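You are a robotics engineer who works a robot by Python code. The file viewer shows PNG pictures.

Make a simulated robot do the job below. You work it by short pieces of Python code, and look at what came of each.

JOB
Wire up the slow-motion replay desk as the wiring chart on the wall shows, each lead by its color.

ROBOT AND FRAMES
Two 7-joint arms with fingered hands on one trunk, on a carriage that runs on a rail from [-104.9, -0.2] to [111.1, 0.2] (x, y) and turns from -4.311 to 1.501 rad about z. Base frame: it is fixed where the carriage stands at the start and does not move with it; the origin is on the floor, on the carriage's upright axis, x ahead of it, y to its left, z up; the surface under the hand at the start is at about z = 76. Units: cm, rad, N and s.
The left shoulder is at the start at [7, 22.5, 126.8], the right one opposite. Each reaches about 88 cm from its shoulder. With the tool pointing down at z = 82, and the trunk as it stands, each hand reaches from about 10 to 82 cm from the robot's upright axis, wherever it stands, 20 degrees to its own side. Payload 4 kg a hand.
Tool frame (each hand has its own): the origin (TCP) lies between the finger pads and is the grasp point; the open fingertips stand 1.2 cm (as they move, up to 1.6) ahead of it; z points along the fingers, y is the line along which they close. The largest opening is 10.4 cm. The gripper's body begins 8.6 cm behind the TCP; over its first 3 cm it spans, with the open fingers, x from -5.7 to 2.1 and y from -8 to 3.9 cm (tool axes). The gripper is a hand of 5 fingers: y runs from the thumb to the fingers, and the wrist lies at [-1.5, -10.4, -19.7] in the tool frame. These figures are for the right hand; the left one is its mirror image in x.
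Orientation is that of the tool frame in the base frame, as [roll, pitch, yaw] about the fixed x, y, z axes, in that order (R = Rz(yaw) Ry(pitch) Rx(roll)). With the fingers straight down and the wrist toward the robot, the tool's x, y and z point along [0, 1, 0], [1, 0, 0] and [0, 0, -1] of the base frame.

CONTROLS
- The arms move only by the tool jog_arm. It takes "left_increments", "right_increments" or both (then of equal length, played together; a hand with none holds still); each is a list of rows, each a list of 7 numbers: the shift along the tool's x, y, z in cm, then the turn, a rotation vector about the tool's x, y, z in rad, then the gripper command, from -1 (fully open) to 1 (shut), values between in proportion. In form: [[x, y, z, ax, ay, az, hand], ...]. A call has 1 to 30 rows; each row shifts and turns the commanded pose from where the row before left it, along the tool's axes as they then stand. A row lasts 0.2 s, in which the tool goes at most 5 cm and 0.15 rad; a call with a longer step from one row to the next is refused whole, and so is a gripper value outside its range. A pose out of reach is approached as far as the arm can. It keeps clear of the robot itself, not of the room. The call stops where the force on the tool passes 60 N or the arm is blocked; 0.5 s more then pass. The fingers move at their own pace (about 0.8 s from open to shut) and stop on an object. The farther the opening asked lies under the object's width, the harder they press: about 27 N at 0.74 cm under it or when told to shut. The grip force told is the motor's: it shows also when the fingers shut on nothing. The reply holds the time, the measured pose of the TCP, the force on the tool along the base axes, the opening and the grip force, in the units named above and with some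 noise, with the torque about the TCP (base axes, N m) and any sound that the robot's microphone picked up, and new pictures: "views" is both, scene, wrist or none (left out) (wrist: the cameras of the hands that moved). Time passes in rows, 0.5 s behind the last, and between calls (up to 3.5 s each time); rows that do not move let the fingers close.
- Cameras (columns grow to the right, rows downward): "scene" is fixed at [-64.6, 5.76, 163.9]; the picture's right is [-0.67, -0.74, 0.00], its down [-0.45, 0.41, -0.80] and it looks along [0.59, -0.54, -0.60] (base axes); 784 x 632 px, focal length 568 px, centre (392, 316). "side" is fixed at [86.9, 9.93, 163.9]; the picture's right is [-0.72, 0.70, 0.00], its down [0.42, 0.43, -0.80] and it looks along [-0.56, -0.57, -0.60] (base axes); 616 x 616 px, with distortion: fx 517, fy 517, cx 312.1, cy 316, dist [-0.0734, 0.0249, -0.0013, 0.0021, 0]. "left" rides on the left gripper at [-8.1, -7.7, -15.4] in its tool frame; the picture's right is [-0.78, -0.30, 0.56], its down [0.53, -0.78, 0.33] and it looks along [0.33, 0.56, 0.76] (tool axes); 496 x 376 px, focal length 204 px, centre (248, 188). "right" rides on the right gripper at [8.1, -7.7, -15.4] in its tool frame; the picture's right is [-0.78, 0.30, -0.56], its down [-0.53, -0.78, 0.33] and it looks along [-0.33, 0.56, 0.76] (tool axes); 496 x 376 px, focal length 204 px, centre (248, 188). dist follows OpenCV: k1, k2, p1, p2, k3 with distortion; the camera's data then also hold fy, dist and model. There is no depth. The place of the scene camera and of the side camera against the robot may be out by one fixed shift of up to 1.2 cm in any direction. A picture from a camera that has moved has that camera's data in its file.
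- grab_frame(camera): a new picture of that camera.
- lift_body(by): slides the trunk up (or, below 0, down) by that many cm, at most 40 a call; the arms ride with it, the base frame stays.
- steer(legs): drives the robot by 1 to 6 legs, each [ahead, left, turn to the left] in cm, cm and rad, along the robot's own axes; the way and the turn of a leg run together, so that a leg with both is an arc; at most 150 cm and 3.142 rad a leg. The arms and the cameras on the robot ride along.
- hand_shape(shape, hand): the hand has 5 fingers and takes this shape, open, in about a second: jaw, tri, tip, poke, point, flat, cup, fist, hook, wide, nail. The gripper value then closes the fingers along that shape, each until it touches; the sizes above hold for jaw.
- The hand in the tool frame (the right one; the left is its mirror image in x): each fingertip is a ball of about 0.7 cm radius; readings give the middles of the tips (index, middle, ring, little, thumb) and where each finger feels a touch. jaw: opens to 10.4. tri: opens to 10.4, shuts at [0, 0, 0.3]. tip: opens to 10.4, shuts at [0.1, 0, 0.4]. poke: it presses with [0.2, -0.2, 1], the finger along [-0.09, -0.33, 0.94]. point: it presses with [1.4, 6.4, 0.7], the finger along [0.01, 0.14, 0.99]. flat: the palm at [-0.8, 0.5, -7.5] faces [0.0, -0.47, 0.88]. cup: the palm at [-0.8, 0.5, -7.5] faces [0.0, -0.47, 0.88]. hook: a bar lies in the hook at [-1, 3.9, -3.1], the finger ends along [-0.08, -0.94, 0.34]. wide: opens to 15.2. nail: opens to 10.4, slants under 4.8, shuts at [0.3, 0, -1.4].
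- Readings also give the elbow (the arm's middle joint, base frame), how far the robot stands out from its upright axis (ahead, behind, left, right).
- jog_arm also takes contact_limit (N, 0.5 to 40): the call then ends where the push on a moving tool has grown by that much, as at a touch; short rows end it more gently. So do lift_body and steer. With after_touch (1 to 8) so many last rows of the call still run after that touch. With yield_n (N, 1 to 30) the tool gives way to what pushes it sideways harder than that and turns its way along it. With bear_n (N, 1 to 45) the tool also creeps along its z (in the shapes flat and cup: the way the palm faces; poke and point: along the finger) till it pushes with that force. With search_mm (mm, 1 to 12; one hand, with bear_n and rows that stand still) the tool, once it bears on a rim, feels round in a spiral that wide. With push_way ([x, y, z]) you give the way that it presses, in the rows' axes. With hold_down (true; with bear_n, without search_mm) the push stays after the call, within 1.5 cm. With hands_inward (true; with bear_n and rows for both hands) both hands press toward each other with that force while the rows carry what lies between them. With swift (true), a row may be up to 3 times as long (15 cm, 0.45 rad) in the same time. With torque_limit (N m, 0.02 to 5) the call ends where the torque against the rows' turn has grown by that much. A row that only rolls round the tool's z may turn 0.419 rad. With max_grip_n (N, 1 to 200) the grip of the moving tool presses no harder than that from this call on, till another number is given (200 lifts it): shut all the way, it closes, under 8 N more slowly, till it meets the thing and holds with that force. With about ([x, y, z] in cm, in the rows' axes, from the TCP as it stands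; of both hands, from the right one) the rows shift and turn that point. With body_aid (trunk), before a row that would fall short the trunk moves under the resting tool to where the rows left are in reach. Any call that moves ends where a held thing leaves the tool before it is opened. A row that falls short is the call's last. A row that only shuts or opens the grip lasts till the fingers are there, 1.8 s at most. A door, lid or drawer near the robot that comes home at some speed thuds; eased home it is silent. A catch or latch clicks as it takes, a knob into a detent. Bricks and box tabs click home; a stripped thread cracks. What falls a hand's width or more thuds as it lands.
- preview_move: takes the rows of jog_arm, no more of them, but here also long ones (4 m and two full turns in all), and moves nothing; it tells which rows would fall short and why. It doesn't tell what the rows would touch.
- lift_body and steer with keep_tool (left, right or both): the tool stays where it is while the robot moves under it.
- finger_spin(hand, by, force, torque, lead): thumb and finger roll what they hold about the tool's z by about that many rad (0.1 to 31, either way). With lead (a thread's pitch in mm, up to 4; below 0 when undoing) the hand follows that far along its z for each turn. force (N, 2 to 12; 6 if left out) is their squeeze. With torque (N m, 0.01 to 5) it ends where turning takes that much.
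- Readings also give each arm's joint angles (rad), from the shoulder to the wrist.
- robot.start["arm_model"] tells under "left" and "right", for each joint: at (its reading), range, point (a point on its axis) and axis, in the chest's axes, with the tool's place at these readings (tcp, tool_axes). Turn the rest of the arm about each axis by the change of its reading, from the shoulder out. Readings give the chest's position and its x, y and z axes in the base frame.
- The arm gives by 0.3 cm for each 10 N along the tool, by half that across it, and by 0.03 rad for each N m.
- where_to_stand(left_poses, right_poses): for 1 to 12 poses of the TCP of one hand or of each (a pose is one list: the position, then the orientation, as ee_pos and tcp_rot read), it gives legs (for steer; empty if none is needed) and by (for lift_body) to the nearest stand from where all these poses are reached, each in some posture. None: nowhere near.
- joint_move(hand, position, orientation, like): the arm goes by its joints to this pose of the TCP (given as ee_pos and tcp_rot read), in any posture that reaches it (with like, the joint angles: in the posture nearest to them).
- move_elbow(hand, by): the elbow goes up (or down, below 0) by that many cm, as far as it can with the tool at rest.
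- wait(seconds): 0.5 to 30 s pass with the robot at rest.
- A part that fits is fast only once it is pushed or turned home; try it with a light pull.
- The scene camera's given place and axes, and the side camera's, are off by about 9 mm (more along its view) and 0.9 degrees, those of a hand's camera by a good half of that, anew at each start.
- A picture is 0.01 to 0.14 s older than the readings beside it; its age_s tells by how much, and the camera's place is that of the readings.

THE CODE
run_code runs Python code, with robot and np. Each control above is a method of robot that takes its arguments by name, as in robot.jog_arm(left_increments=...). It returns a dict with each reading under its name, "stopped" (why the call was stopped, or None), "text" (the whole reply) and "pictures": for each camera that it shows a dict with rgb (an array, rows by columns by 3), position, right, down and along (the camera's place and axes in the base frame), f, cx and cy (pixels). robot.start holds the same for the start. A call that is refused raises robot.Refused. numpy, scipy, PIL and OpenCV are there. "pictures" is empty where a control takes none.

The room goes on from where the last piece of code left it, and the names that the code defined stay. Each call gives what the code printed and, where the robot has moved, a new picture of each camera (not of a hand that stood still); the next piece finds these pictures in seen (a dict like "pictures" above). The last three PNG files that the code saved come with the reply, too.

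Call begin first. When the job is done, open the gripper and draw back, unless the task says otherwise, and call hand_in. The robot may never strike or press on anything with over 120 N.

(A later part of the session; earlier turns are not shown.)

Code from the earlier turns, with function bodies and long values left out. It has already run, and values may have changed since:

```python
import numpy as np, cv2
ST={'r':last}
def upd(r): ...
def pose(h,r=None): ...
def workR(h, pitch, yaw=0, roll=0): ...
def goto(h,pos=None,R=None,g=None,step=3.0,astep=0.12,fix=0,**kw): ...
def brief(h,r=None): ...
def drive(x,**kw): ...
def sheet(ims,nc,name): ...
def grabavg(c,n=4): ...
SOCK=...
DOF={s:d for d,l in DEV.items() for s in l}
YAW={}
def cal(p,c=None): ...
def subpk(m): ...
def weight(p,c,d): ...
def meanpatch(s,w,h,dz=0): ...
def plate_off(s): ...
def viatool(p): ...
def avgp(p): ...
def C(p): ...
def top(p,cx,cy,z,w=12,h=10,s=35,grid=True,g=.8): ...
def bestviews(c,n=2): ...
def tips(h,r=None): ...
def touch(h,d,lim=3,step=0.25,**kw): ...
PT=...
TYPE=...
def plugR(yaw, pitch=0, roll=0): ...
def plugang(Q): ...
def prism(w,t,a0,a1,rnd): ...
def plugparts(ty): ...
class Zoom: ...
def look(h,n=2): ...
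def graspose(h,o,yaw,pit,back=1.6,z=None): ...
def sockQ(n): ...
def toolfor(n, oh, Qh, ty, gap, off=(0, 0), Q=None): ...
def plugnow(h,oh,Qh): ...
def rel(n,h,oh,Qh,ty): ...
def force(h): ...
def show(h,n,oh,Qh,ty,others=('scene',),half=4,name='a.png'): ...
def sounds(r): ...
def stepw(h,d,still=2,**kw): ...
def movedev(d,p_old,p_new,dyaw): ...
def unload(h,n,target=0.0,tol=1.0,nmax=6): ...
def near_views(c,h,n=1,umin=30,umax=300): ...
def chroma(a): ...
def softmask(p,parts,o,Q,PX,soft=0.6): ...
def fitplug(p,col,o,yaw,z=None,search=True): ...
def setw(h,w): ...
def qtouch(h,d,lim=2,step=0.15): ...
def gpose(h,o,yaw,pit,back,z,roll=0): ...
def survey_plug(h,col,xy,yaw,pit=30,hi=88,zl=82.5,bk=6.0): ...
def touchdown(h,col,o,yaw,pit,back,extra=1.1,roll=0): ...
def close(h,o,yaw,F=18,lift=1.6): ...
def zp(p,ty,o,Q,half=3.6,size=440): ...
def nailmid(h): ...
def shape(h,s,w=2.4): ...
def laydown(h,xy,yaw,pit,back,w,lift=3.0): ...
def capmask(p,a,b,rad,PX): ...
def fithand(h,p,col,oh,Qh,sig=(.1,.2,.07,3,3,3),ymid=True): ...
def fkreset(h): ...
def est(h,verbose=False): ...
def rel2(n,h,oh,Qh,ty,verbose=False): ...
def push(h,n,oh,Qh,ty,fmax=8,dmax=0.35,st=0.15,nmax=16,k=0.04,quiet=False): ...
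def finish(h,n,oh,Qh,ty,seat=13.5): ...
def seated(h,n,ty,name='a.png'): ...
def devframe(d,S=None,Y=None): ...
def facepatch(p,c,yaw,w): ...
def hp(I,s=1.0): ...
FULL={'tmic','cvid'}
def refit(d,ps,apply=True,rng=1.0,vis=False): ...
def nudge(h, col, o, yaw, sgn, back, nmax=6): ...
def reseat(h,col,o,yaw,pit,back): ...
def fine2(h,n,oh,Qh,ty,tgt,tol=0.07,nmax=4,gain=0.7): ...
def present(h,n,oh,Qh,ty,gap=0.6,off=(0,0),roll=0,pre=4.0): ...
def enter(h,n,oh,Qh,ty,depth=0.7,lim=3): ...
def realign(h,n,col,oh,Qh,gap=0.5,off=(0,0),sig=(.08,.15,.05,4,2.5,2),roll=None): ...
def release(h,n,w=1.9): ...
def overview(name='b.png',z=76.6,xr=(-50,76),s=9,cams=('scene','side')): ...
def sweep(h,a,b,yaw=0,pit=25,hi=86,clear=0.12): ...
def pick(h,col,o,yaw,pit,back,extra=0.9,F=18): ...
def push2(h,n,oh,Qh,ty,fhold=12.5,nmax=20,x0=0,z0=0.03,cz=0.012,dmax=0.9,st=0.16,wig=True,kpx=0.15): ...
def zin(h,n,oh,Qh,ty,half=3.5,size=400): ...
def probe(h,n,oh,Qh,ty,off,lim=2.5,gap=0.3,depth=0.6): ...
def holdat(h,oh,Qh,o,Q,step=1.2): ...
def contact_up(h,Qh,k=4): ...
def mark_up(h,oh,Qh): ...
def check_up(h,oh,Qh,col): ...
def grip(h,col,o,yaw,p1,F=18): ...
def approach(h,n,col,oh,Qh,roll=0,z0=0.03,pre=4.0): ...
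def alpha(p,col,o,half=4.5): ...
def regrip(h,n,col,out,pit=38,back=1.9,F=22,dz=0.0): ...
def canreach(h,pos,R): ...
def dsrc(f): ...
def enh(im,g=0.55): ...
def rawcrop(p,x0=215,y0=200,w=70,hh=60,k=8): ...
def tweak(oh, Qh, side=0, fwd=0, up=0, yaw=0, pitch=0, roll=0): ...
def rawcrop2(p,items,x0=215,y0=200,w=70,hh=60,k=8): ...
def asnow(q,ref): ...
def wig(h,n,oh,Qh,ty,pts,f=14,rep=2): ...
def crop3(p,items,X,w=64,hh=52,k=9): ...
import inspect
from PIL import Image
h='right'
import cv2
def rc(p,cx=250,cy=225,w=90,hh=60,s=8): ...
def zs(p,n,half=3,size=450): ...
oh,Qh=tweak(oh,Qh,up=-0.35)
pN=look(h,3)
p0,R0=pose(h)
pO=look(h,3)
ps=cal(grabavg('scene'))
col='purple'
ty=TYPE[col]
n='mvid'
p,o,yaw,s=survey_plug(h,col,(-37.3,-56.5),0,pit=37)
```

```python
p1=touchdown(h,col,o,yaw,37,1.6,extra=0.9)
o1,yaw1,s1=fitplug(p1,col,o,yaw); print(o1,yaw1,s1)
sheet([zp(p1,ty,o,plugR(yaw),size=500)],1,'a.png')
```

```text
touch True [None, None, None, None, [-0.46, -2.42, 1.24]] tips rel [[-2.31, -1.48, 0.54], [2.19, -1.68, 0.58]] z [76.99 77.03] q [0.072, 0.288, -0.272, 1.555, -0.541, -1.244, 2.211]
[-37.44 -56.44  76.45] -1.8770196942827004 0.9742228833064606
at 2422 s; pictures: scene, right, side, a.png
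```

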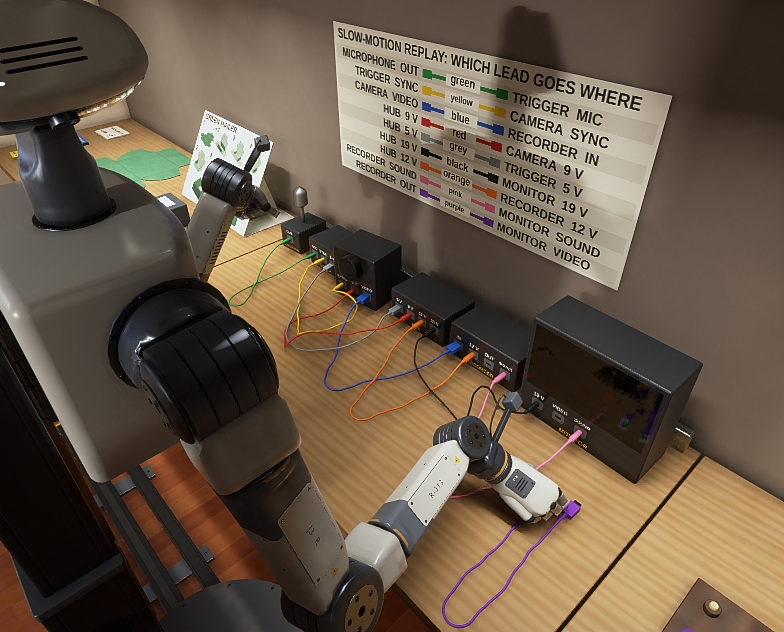

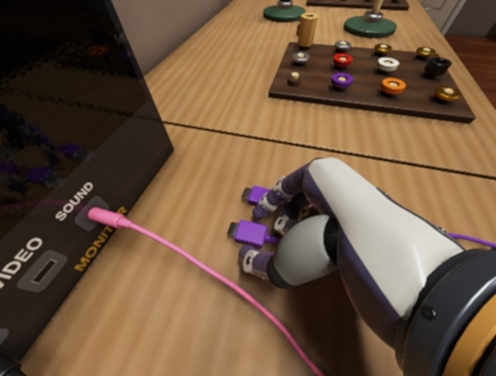

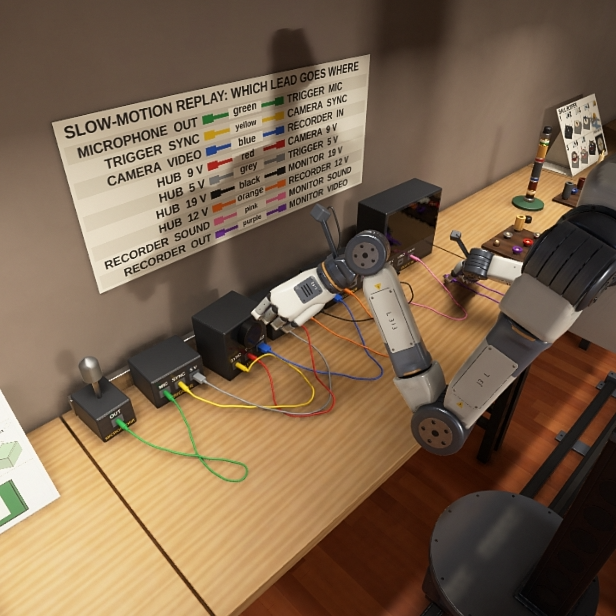

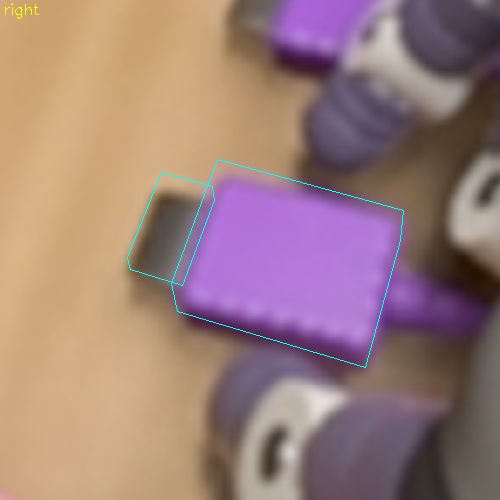

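```python
oh0,Qh0,p2,p3=close(h,o1,yaw1,22)
print(oh0,Qh0)
oo,Qq=plugnow(h,oh0,Qh0)
ohf,Qhf=fithand(h,p3,col,oh0,Qh0,sig=(0.2,0.2,0.1,3,0.3,1))
ohs,Qhs=tweak(oh0,Qh0,fwd=0.1,side=0.12,up=-0.12)
def rc2(p,cx=252,cy=235,w=70,hh=56,s=8): return rc(p,cx,cy,w,hh,s)
sheet([rc2(p1),rc2(p2),rc2(p3)],2,'a.png')
sheet([zp(p3,ty,oo,Qq,size=400),zp(p3,ty,*plugnow(h,ohf,Qhf),size=400),zp(p3,ty,*plugnow(h,ohs,Qhs),size=400)],3,'b.png')
```

```text
shut w 1.61 5.6 [[-0.08, 1.12, 0.62], None, None, None, [0.01, -1.21, 0.5]]
held w 1.56 9.8 [[-0.01, 0.97, 0.41], None, None, None, [0.15, -1.09, 0.31]] [0.02, 1.45, 0.37] [0.09, -1.55, 0.27]
[ 0.88 -0.14  1.71] [[ 0.01  0.8   0.6 ]
 [-1.    0.01 -0.  ]
 [ 0.01  0.6  -0.8 ]]
inhand d(side,fwd,up,yaw,pitch,roll) [-0.09  0.13  0.02  0.54 -0.02  0.05] tip shift [-0.07  0.13  0.02]
at 2428 s; pictures: scene, right, side, a.png, b.png
```

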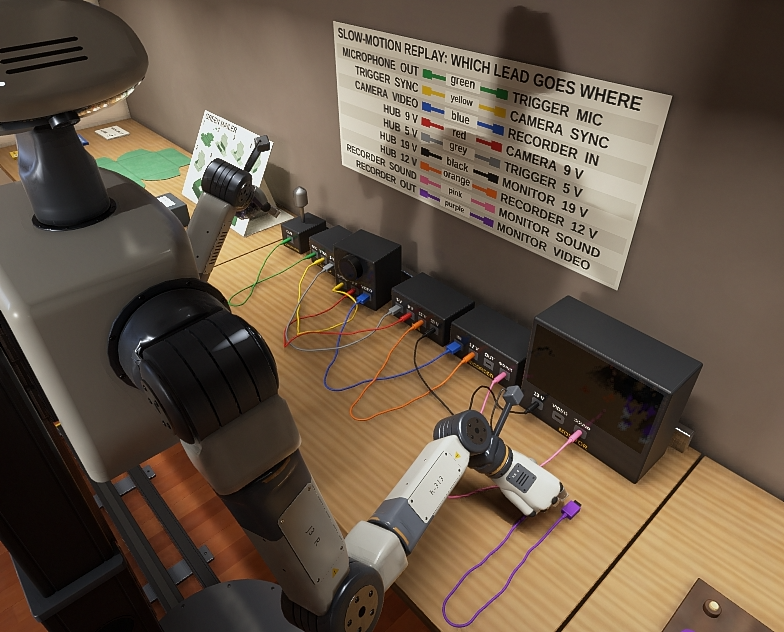

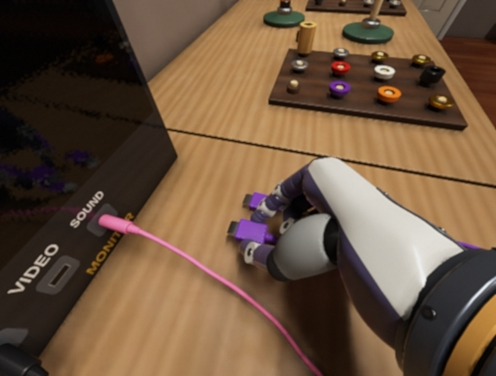

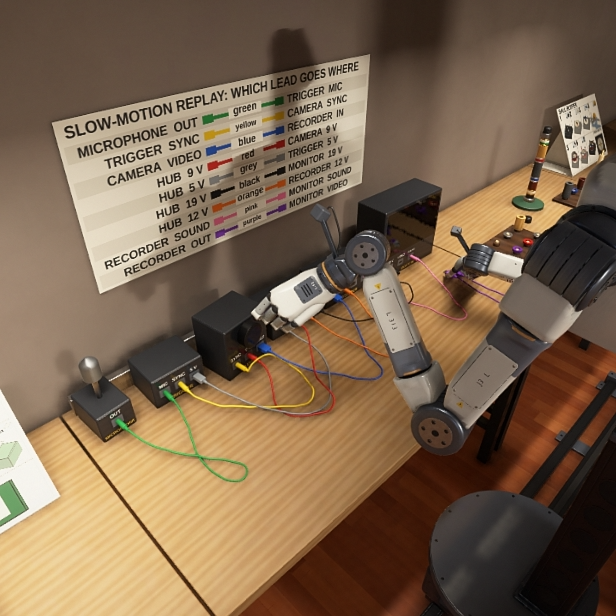

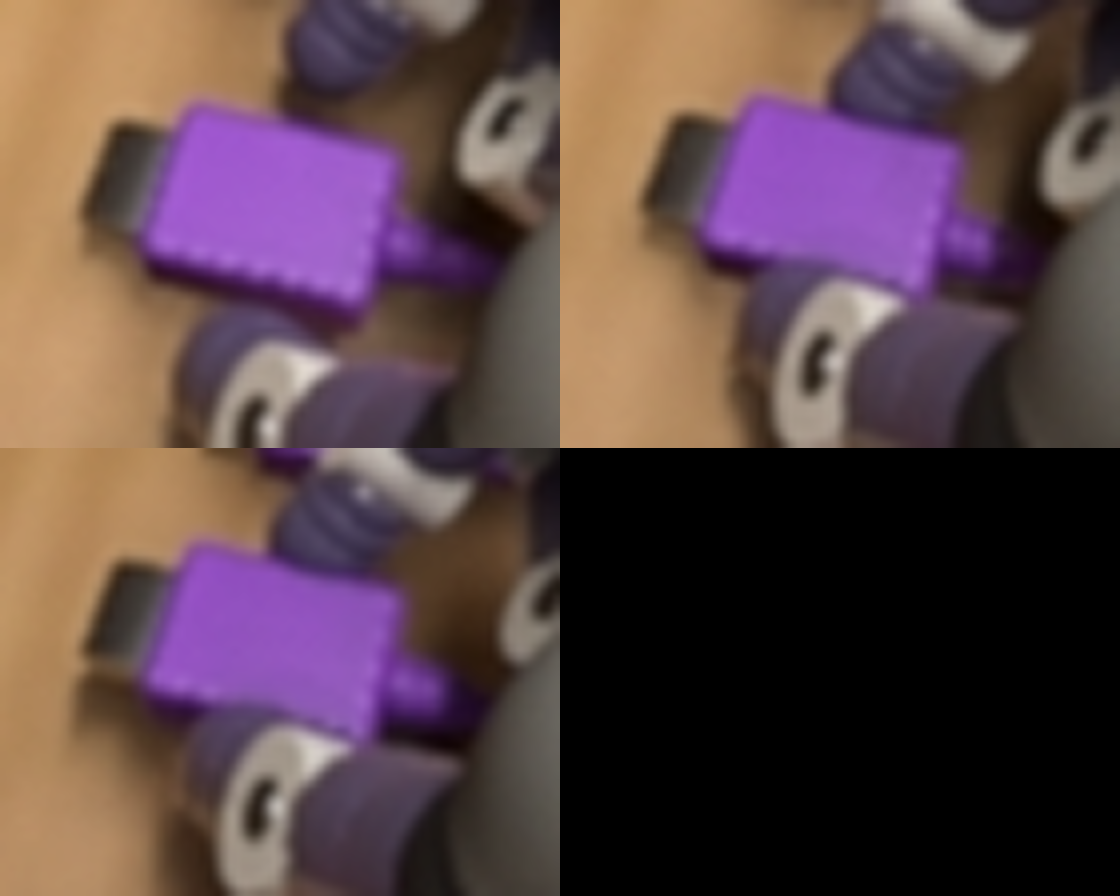

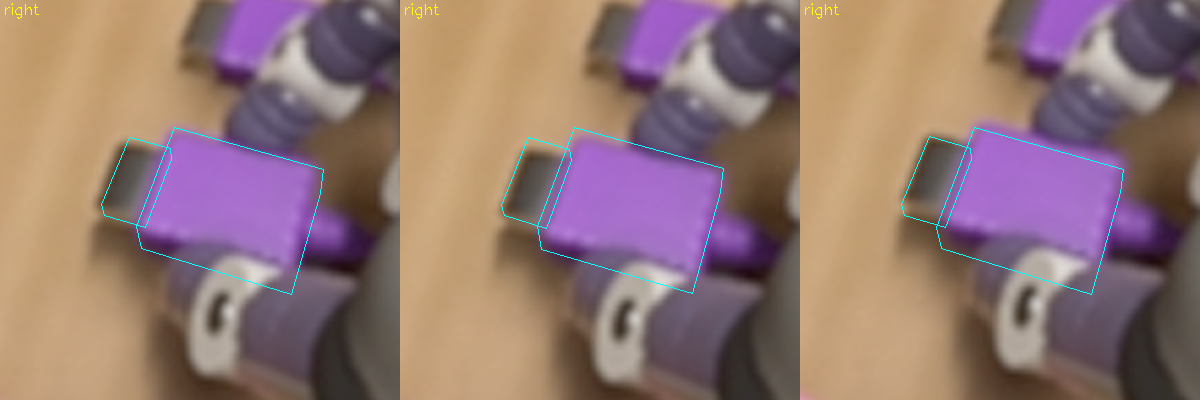

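```python
oh,Qh=tweak(ohf,Qhf,up=-0.06,side=0.0)
p0,R0=pose(h)
goto(h,(p0[0],p0[1],82.0),R0,step=0.8)
Q=plugR(YAW[DOF[n]],0,0)
t,R=toolfor(n,oh,Qh,ty,8,(0,1.5),Q)
r=goto(h,t,R,step=0.8,astep=0.05)
t,R=toolfor(n,oh,Qh,ty,6,(0,0.2),Q)
r=goto(h,t,R,step=0.6,astep=0.05,contact_limit=4)
upd(robot.wait(seconds=0.5)); brief(h)
p4=look(h,4)
sheet([rc2(p3),rc2(p4)],2,'a.png')
sheet([zp(p4,ty,*plugnow(h,oh,Qh),size=400),enh(Zoom(p4,SOCK[n],2.5,400).sock(n).im)],2,'b.png')
```

```text
ee_pos: [-29.21, -60.05, 80.84] | tcp_rot: [-3.141, -0.645, -1.584] | wrist_force: [0.0, -0.2, 0.2] | mean force: [-0.2, -0.08, 0.04] | moment: [-0.01, 0.0, -0.01] | gripper_width: 1.56 | grip_force: 10.3 | touch: [[0.03, 1.11, 0.31], -, -, -, [0.09, -1.06, 0.32]] | joint angles: [0.295, 0.236, -0.51, 1.468, -0.518, -1.442, 2.292]
at 2435 s; pictures: scene, right, side, a.png, b.png
```

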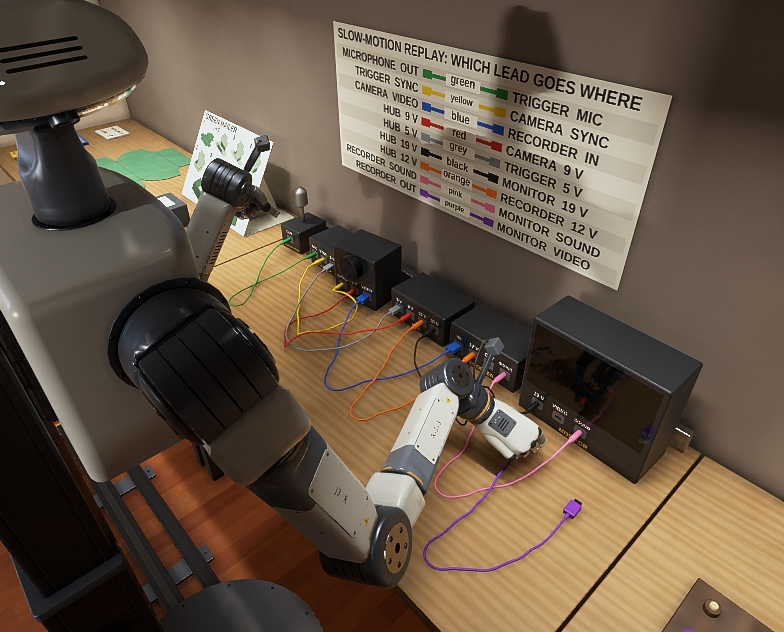

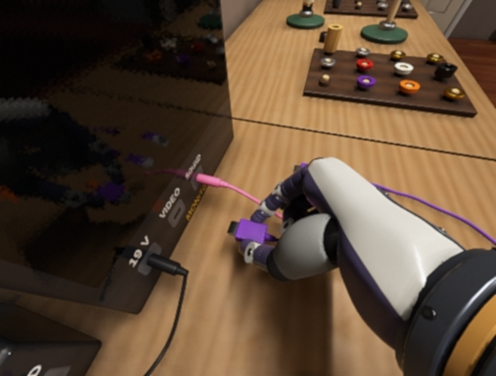

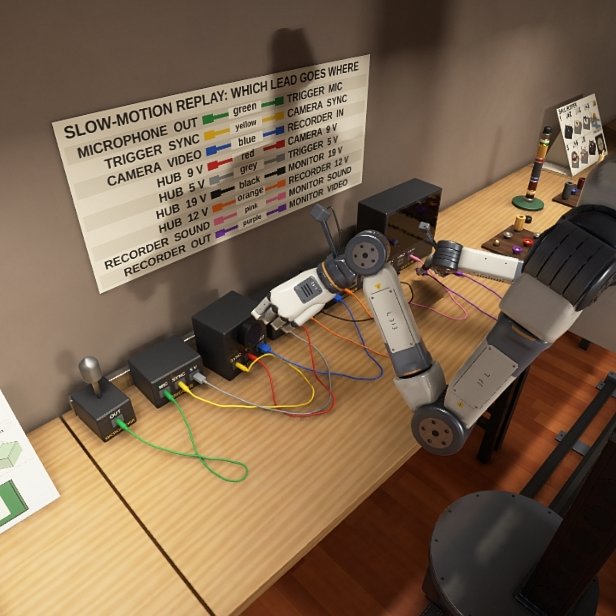

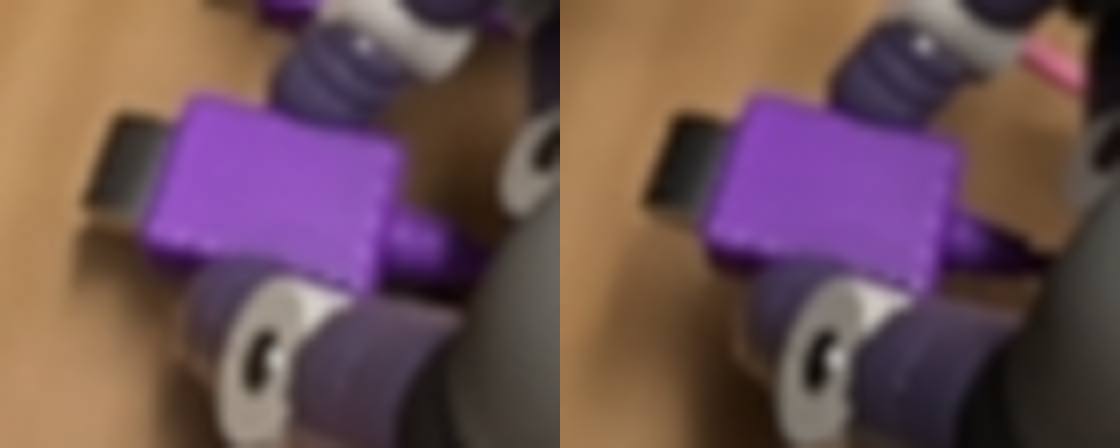

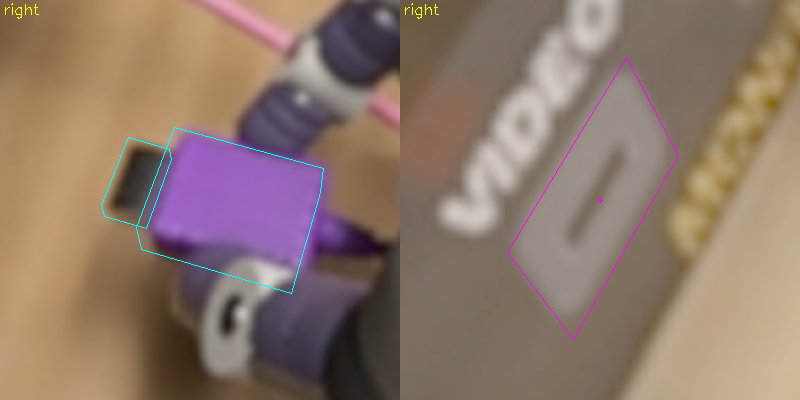

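```python
res=[]
for k in range(3):
    upd(robot.wait(seconds=0.5)); pk=look(h,2)
    res.append(fithand(h,pk,col,oh,Qh,sig=(0.2,0.3,0.03,3,0.2,0.5)))
oh=np.mean([a for a,b in res],0); Qh=res[-1][1]
ok=present(h,n,oh,Qh,ty,gap=0.8,off=(0.05,0.0),roll=0,pre=2.5)
if ok:
    i0=zin(h,n,oh,Qh,ty,3,450)
    e,F=probe(h,n,oh,Qh,ty,(0.05,0.0),lim=3,gap=0.4)
    brief(h)
    p5=look(h,3)
    sheet([i0,zin(h,n,oh,Qh,ty,3,450)],2,'a.png')
    sheet([rc2(p4),rc2(p5)],2,'b.png')
```

```text
inhand d(side,fwd,up,yaw,pitch,roll) [-0.1  -0.08  0.   -0.84 -0.01  0.01] tip shift [-0.14 -0.08  0.  ]
inhand d(side,fwd,up,yaw,pitch,roll) [-0.1  -0.08  0.   -0.84 -0.01  0.01] tip shift [-0.14 -0.08  0.  ]
inhand d(side,fwd,up,yaw,pitch,roll) [-0.1  -0.08  0.   -0.82 -0.01  0.01] tip shift [-0.14 -0.08  0.  ]
presented [ 0.11 -0.71  0.04] [-1.25  0.31  0.2 ] q [0.429, 0.175, -0.496, 1.253, -0.513, -1.347, 2.292] [[-0.03, 1.03, 0.3], None, None, None, [0.14, -1.02, 0.25]]
probe (0.05, 0.0) from [ 0.11 -0.44  0.07] to [0.05 0.02 0.02] F [-0.18 -2.35 -0.08] True []
ee_pos: [-29.1, -65.92, 80.64] | tcp_rot: [-3.135, -0.65, -1.58] | wrist_force: [0.1, 2.5, 0.3] | mean force: [-0.13, 2.35, -0.08] | moment: [0.0, -0.02, 0.03] | gripper_width: 1.47 | grip_force: 19.2 | touch: [[0.09, 1.01, 0.45], -, -, -, [0.08, -1.07, 0.31]] | joint angles: [0.452, 0.164, -0.492, 1.215, -0.515, -1.332, 2.29]
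at 2449 s; pictures: scene, right, side, a.png, b.png
```

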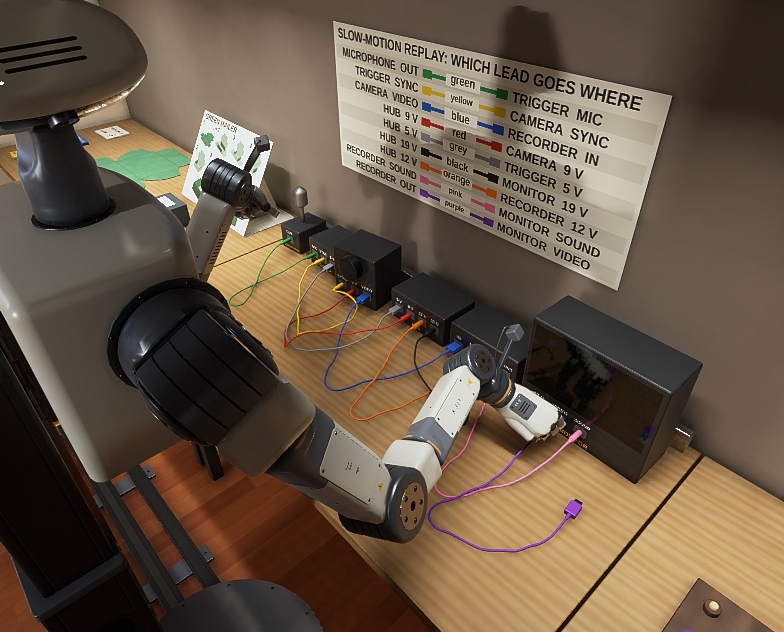

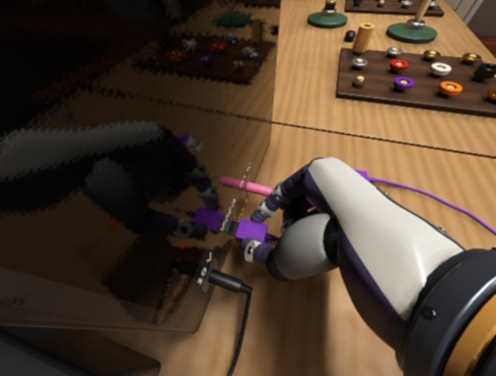

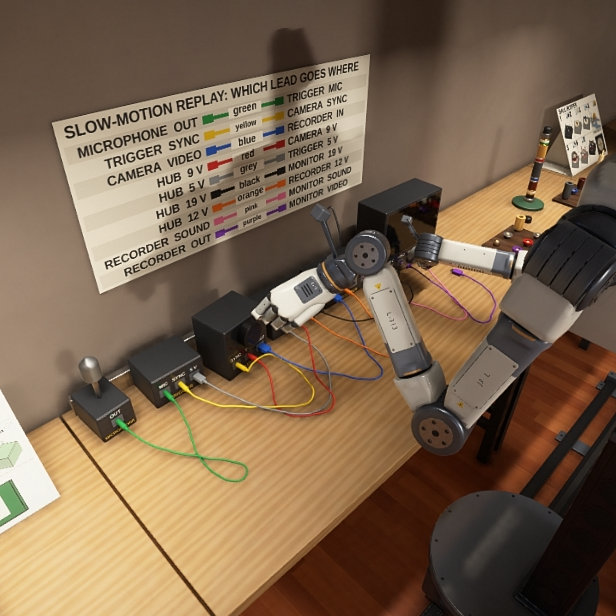

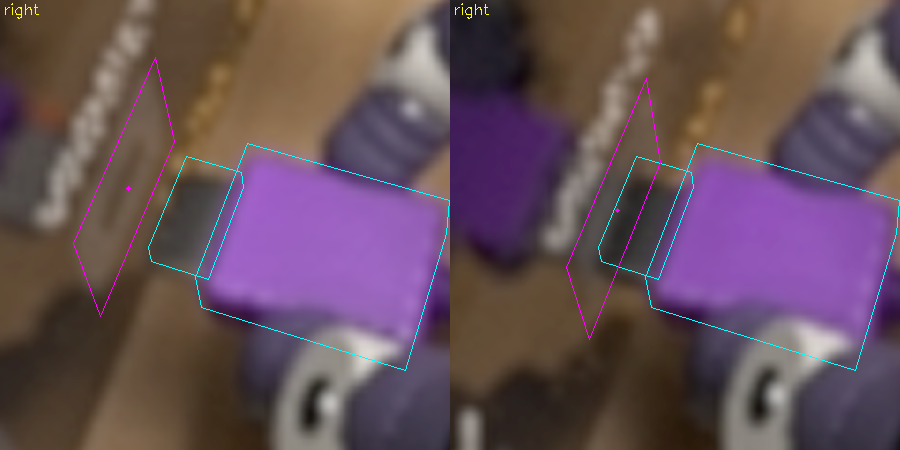

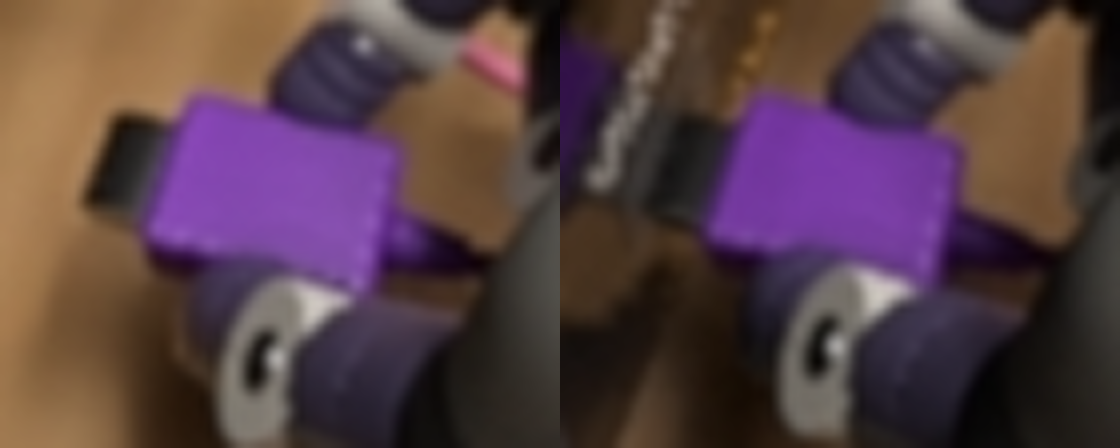

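```python
out=[]
for off in [(-0.1,0.0),(-0.05,0.15),(-0.05,-0.15)]:
    e,F=probe(h,n,oh,Qh,ty,off,lim=2.5,gap=0.35)
    out.append((off,round(e[1]+0.05*F[1],2)))
    if e[1]+0.05*F[1]>0.1: break
print(out); brief(h)
p6=look(h,3); sheet([rc2(p4),rc2(p6)],2,'b.png')
```

```text
probe (-0.1, 0.0) from [-0.13 -0.47 -0.02] to [-0.31  0.1  -0.09] F [ 0.34 -2.06  0.03] True []
probe (-0.05, 0.15) from [-0.03 -0.29  0.11] to [-0.02  0.01  0.18] F [ 0.29 -1.37 -0.39] True []
probe (-0.05, -0.15) from [-0.09 -0.41 -0.14] to [ 0.03  0.09 -0.16] F [-0.52 -2.3  -0.25] True []
[((-0.1, 0.0), np.float64(-0.01)), ((-0.05, 0.15), np.float64(-0.06)), ((-0.05, -0.15), np.float64(-0.03))]
ee_pos: [-29.0, -65.94, 80.5] | tcp_rot: [-3.135, -0.65, -1.58] | wrist_force: [-0.6, 2.4, 0.6] | mean force: [-0.47, 2.31, -0.25] | moment: [0.01, -0.02, 0.02] | gripper_width: 1.51 | grip_force: 9.9 | touch: [[-0.03, 1.04, 0.44], -, -, -, [0.09, -1.1, 0.31]] | joint angles: [0.449, 0.157, -0.48, 1.208, -0.525, -1.323, 2.286]
at 2465 s; pictures: scene, side, b.png
```

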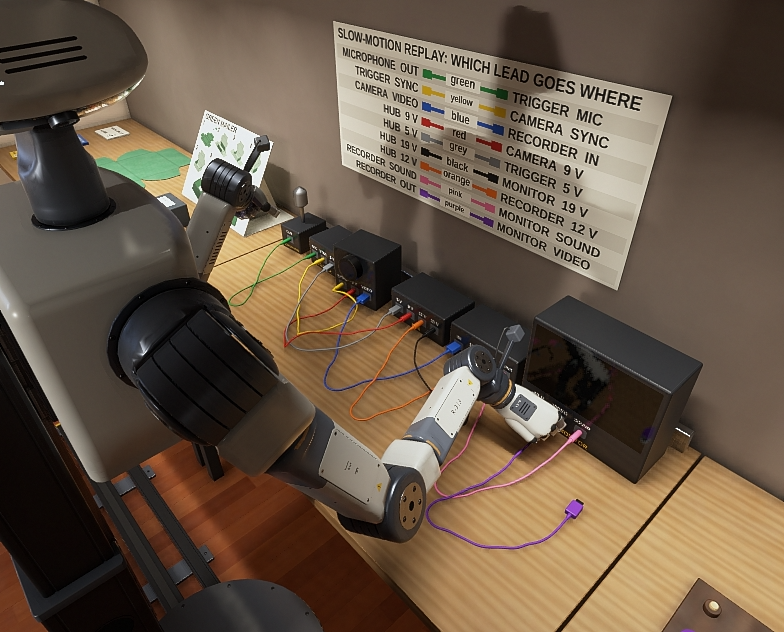

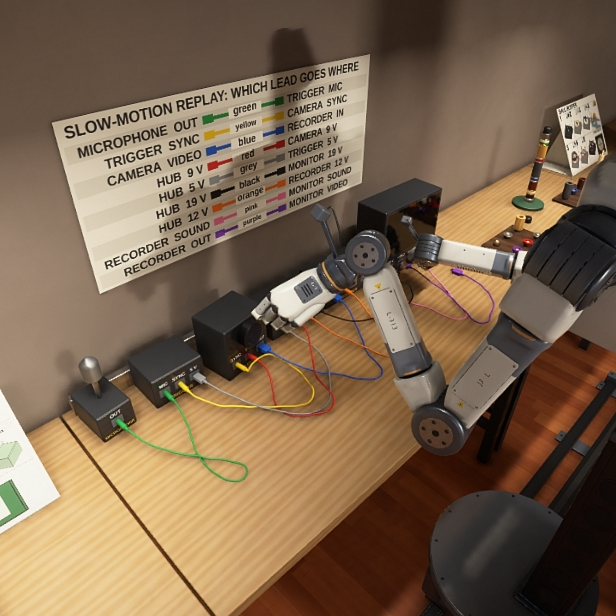

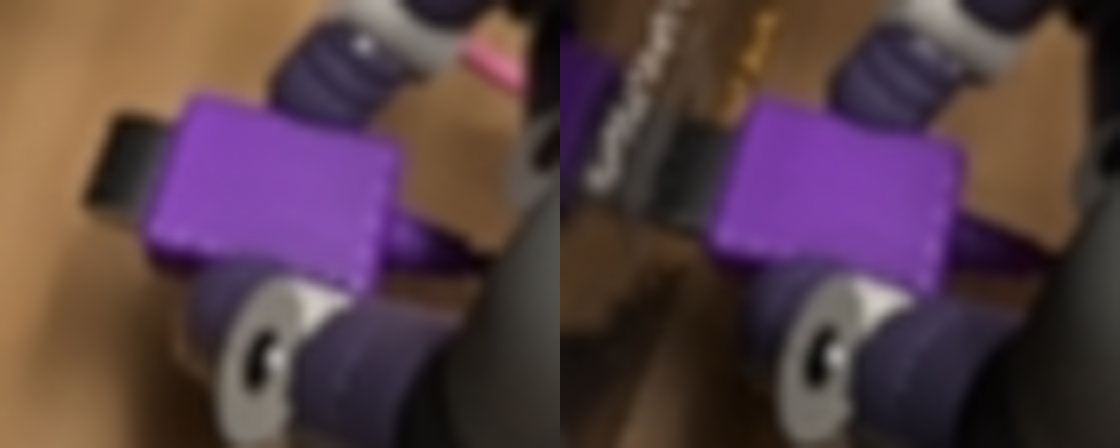

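```python
e,F=probe(h,n,oh,Qh,ty,(-0.12,-0.08),lim=3,gap=0.35)
s=push2(h,n,oh,Qh,ty,fhold=7,wig=False,x0=-0.12,z0=-0.08,nmax=8,cz=0)
brief(h)
p6=look(h,3); sheet([rc2(p4),rc2(p6)],2,'b.png')
```

```text
probe (-0.12, -0.08) from [-0.07 -0.33 -0.07] to [ 0.11  0.02 -0.18] F [ 0.08 -0.52 -0.05] True []
[0.13 0.06 -0.17|-0.4 -3.2 0.4] [0.01 0.22 -0.15|0.7 -5.6 0.6] [-0.00 0.20 -0.12|0.6 -5.3 0.3] [-0.00 0.33 -0.09|0.2 -7.3 0.3] w 1.5 22.0
ee_pos: [-29.1, -66.22, 80.54] | tcp_rot: [-3.134, -0.647, -1.58] | wrist_force: [0.3, 7.4, 0.7] | mean force: [0.38, 7.31, 0.32] | moment: [0.03, -0.04, 0.06] | gripper_width: 1.5 | grip_force: 22.0 | touch: [[0.05, 1.0, 0.33], -, -, -, [0.02, -1.11, 0.33]] | joint angles: [0.456, 0.154, -0.475, 1.197, -0.524, -1.319, 2.278]
at 2473 s; pictures: scene, side, b.png
```

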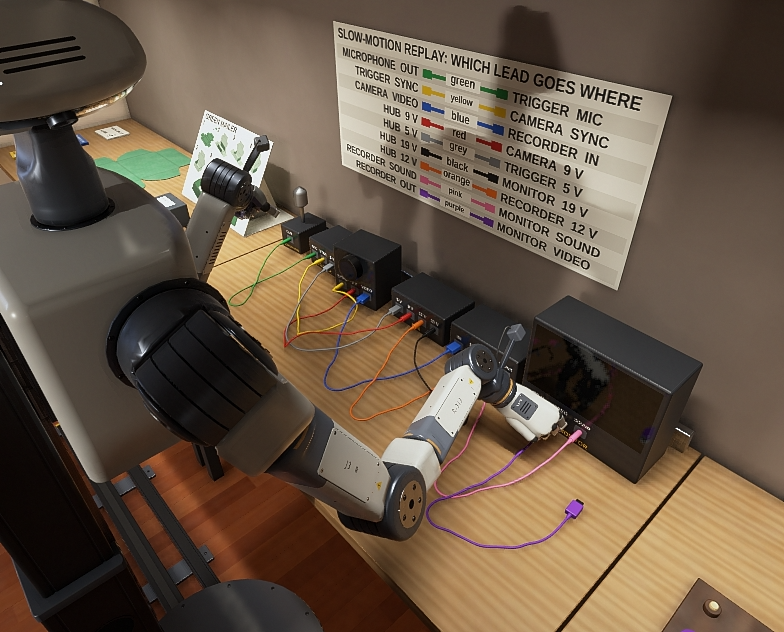

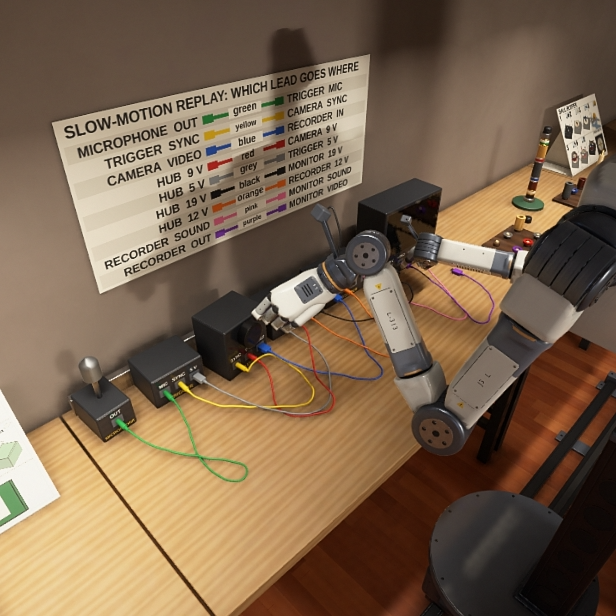

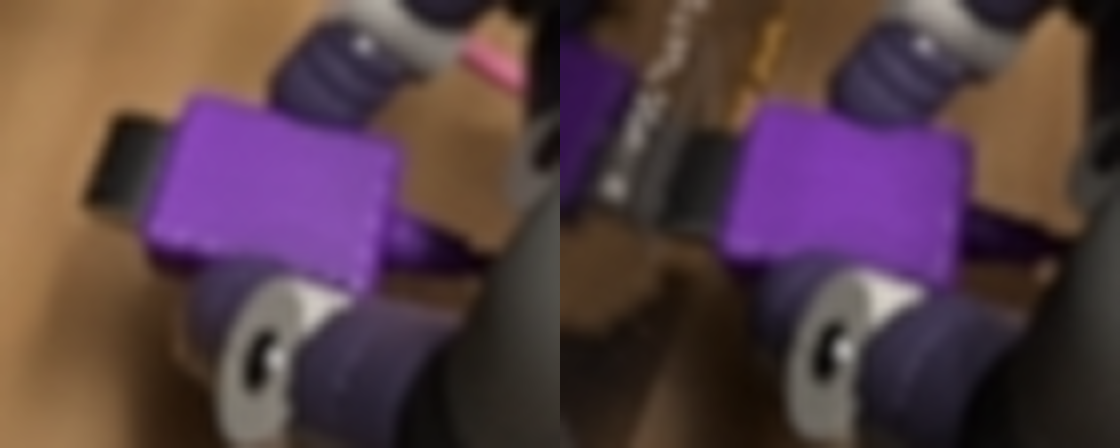

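```python
Qs=sockQ(n)
stepw(h,-Qs[:,1]*0.6,3)
p0,R0=pose(h); goto(h,p0-Qs[:,1]*2.5,R0,step=0.6)
upd(robot.wait(seconds=0.5)); brief(h); print(ST['r']['right_fingertips'][0],ST['r']['right_fingertips'][4])
p7=look(h,4); sheet([rc2(p4),rc2(p7)],2,'b.png')
a,b=fithand(h,p7,col,oh,Qh,sig=(0.2,0.3,0.1,5,8,3))
a4,b4=fithand(h,asnow(p4,p7) if False else p7,col,oh,Qh,sig=(0.2,0.3,0.03,5,0.2,0.5))
print(dsrc(asnow)); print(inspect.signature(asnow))
```

```text
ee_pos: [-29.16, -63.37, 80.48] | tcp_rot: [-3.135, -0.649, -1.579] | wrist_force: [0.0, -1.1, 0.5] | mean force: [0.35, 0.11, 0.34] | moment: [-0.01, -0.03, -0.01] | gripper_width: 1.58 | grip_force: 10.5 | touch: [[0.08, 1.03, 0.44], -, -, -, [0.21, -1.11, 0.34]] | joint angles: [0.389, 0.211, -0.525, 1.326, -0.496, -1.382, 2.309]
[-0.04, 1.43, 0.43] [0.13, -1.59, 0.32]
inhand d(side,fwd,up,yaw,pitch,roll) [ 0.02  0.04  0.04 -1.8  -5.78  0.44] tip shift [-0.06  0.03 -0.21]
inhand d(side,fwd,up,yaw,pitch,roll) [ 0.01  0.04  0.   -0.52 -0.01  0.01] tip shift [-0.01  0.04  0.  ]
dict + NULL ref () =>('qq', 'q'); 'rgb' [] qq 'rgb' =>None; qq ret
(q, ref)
at 2477 s; pictures: scene, right, side, b.png
```

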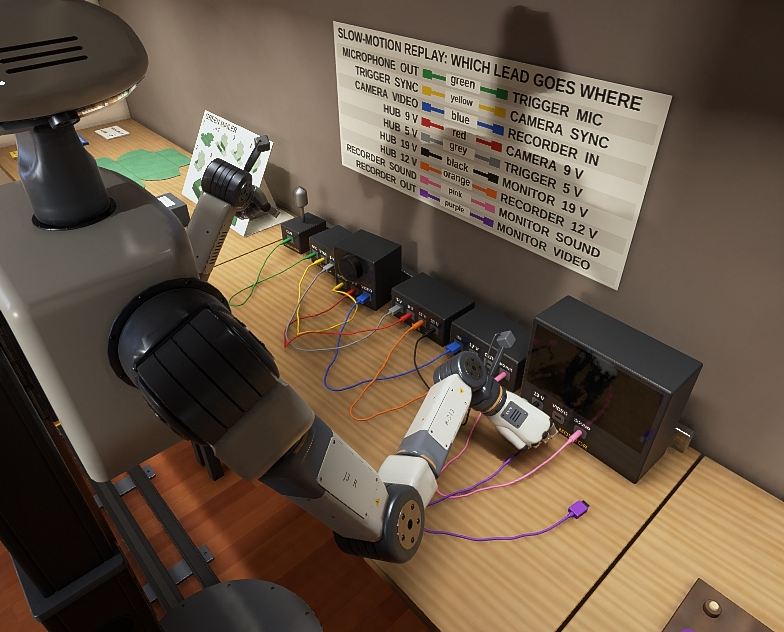

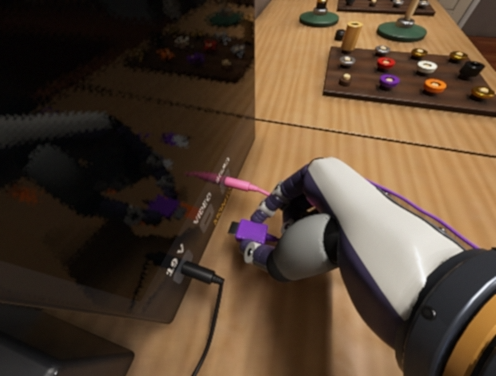

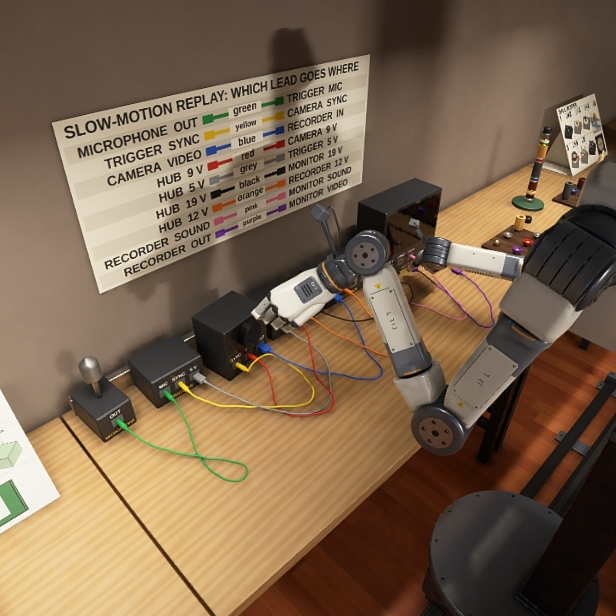

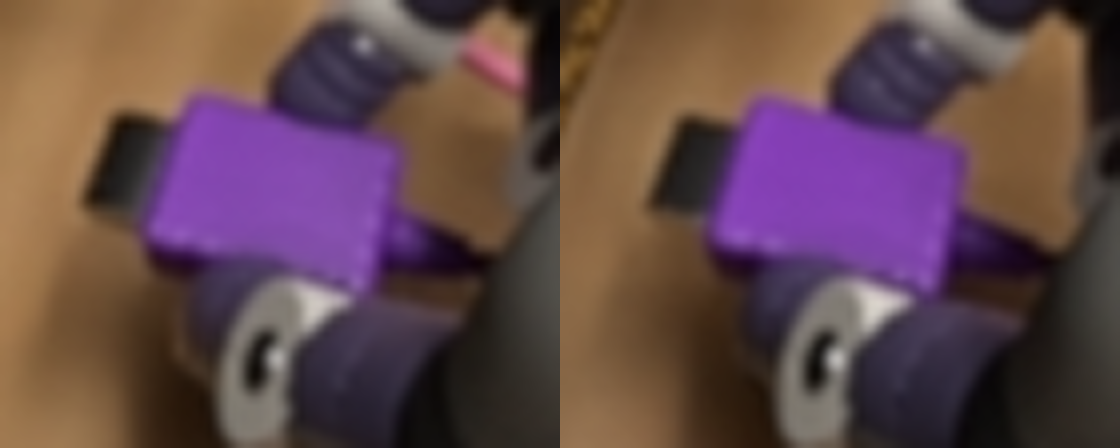

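```python
oh,Qh=tweak(oh,Qh,fwd=-0.04)
ok=present(h,n,oh,Qh,ty,gap=1.3,off=(-0.1,0.1),roll=0,pre=2.5)
upd(robot.wait(seconds=0.5))
p8=look(h,8)
print(rel2(n,h,oh,Qh,ty))
tipc=plugnow(h,oh,Qh)[0]
X=(SOCK[n]+tipc)/2
z=Zoom(p8,X,2.2,880); im0=enh(z.im.copy())
z=Zoom(p8,X,2.2,880); z.im=enh(z.im); z.sock(n).plug(ty,*plugnow(h,oh,Qh))
Image.fromarray(im0).save('a.png'); Image.fromarray(z.im).save('b.png')
print(dsrc(Zoom.__init__)); print([k for k in dir(z) if not k.startswith('__')])
```

```text
presented [-0.11 -1.28  0.16] [-1.24 -0.03 -0.18] q [0.426, 0.195, -0.52, 1.276, -0.494, -1.372, 2.297] [[-0.02, 0.99, 0.4], None, None, None, [0.07, -1.08, 0.35]]
[-0.12 -1.23  0.08]
p, s =>p; np array + NULL|self X float () =>X; proj + NULL p, X () 0 [] =>('uv', 'half'); p 'f' [] * X, p 'position' [] - p 'along' [] @ / =>('r', 'uv'); r - s =>o; size 2 r * / s =>k; np array + NULL|self 1 s k / 0 s o 0 [] 0.5 s k / + 0.5 - 0 1 s k / s o 1 [] 0.5 s k / + 0.5 - () =>M; gam + NULL cv2 warpAffine + NULL|self p 'rgb' [] M, size size cv2 INTER_CUBIC cv2 WARP_INVERSE_MAP | ('flags',) () g () copy + NULL|self () s =>im; cv2 putText + NULL|self s im p 'cam' [] (3, 14) 0 0.5 (255, 255, 0) () ret
['dot', 'hull', 'im', 'k', 'o', 'p', 'plug', 'px', 'sock', 'uv']
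at 2483 s; pictures: scene, right, side, a.png, b.png
```

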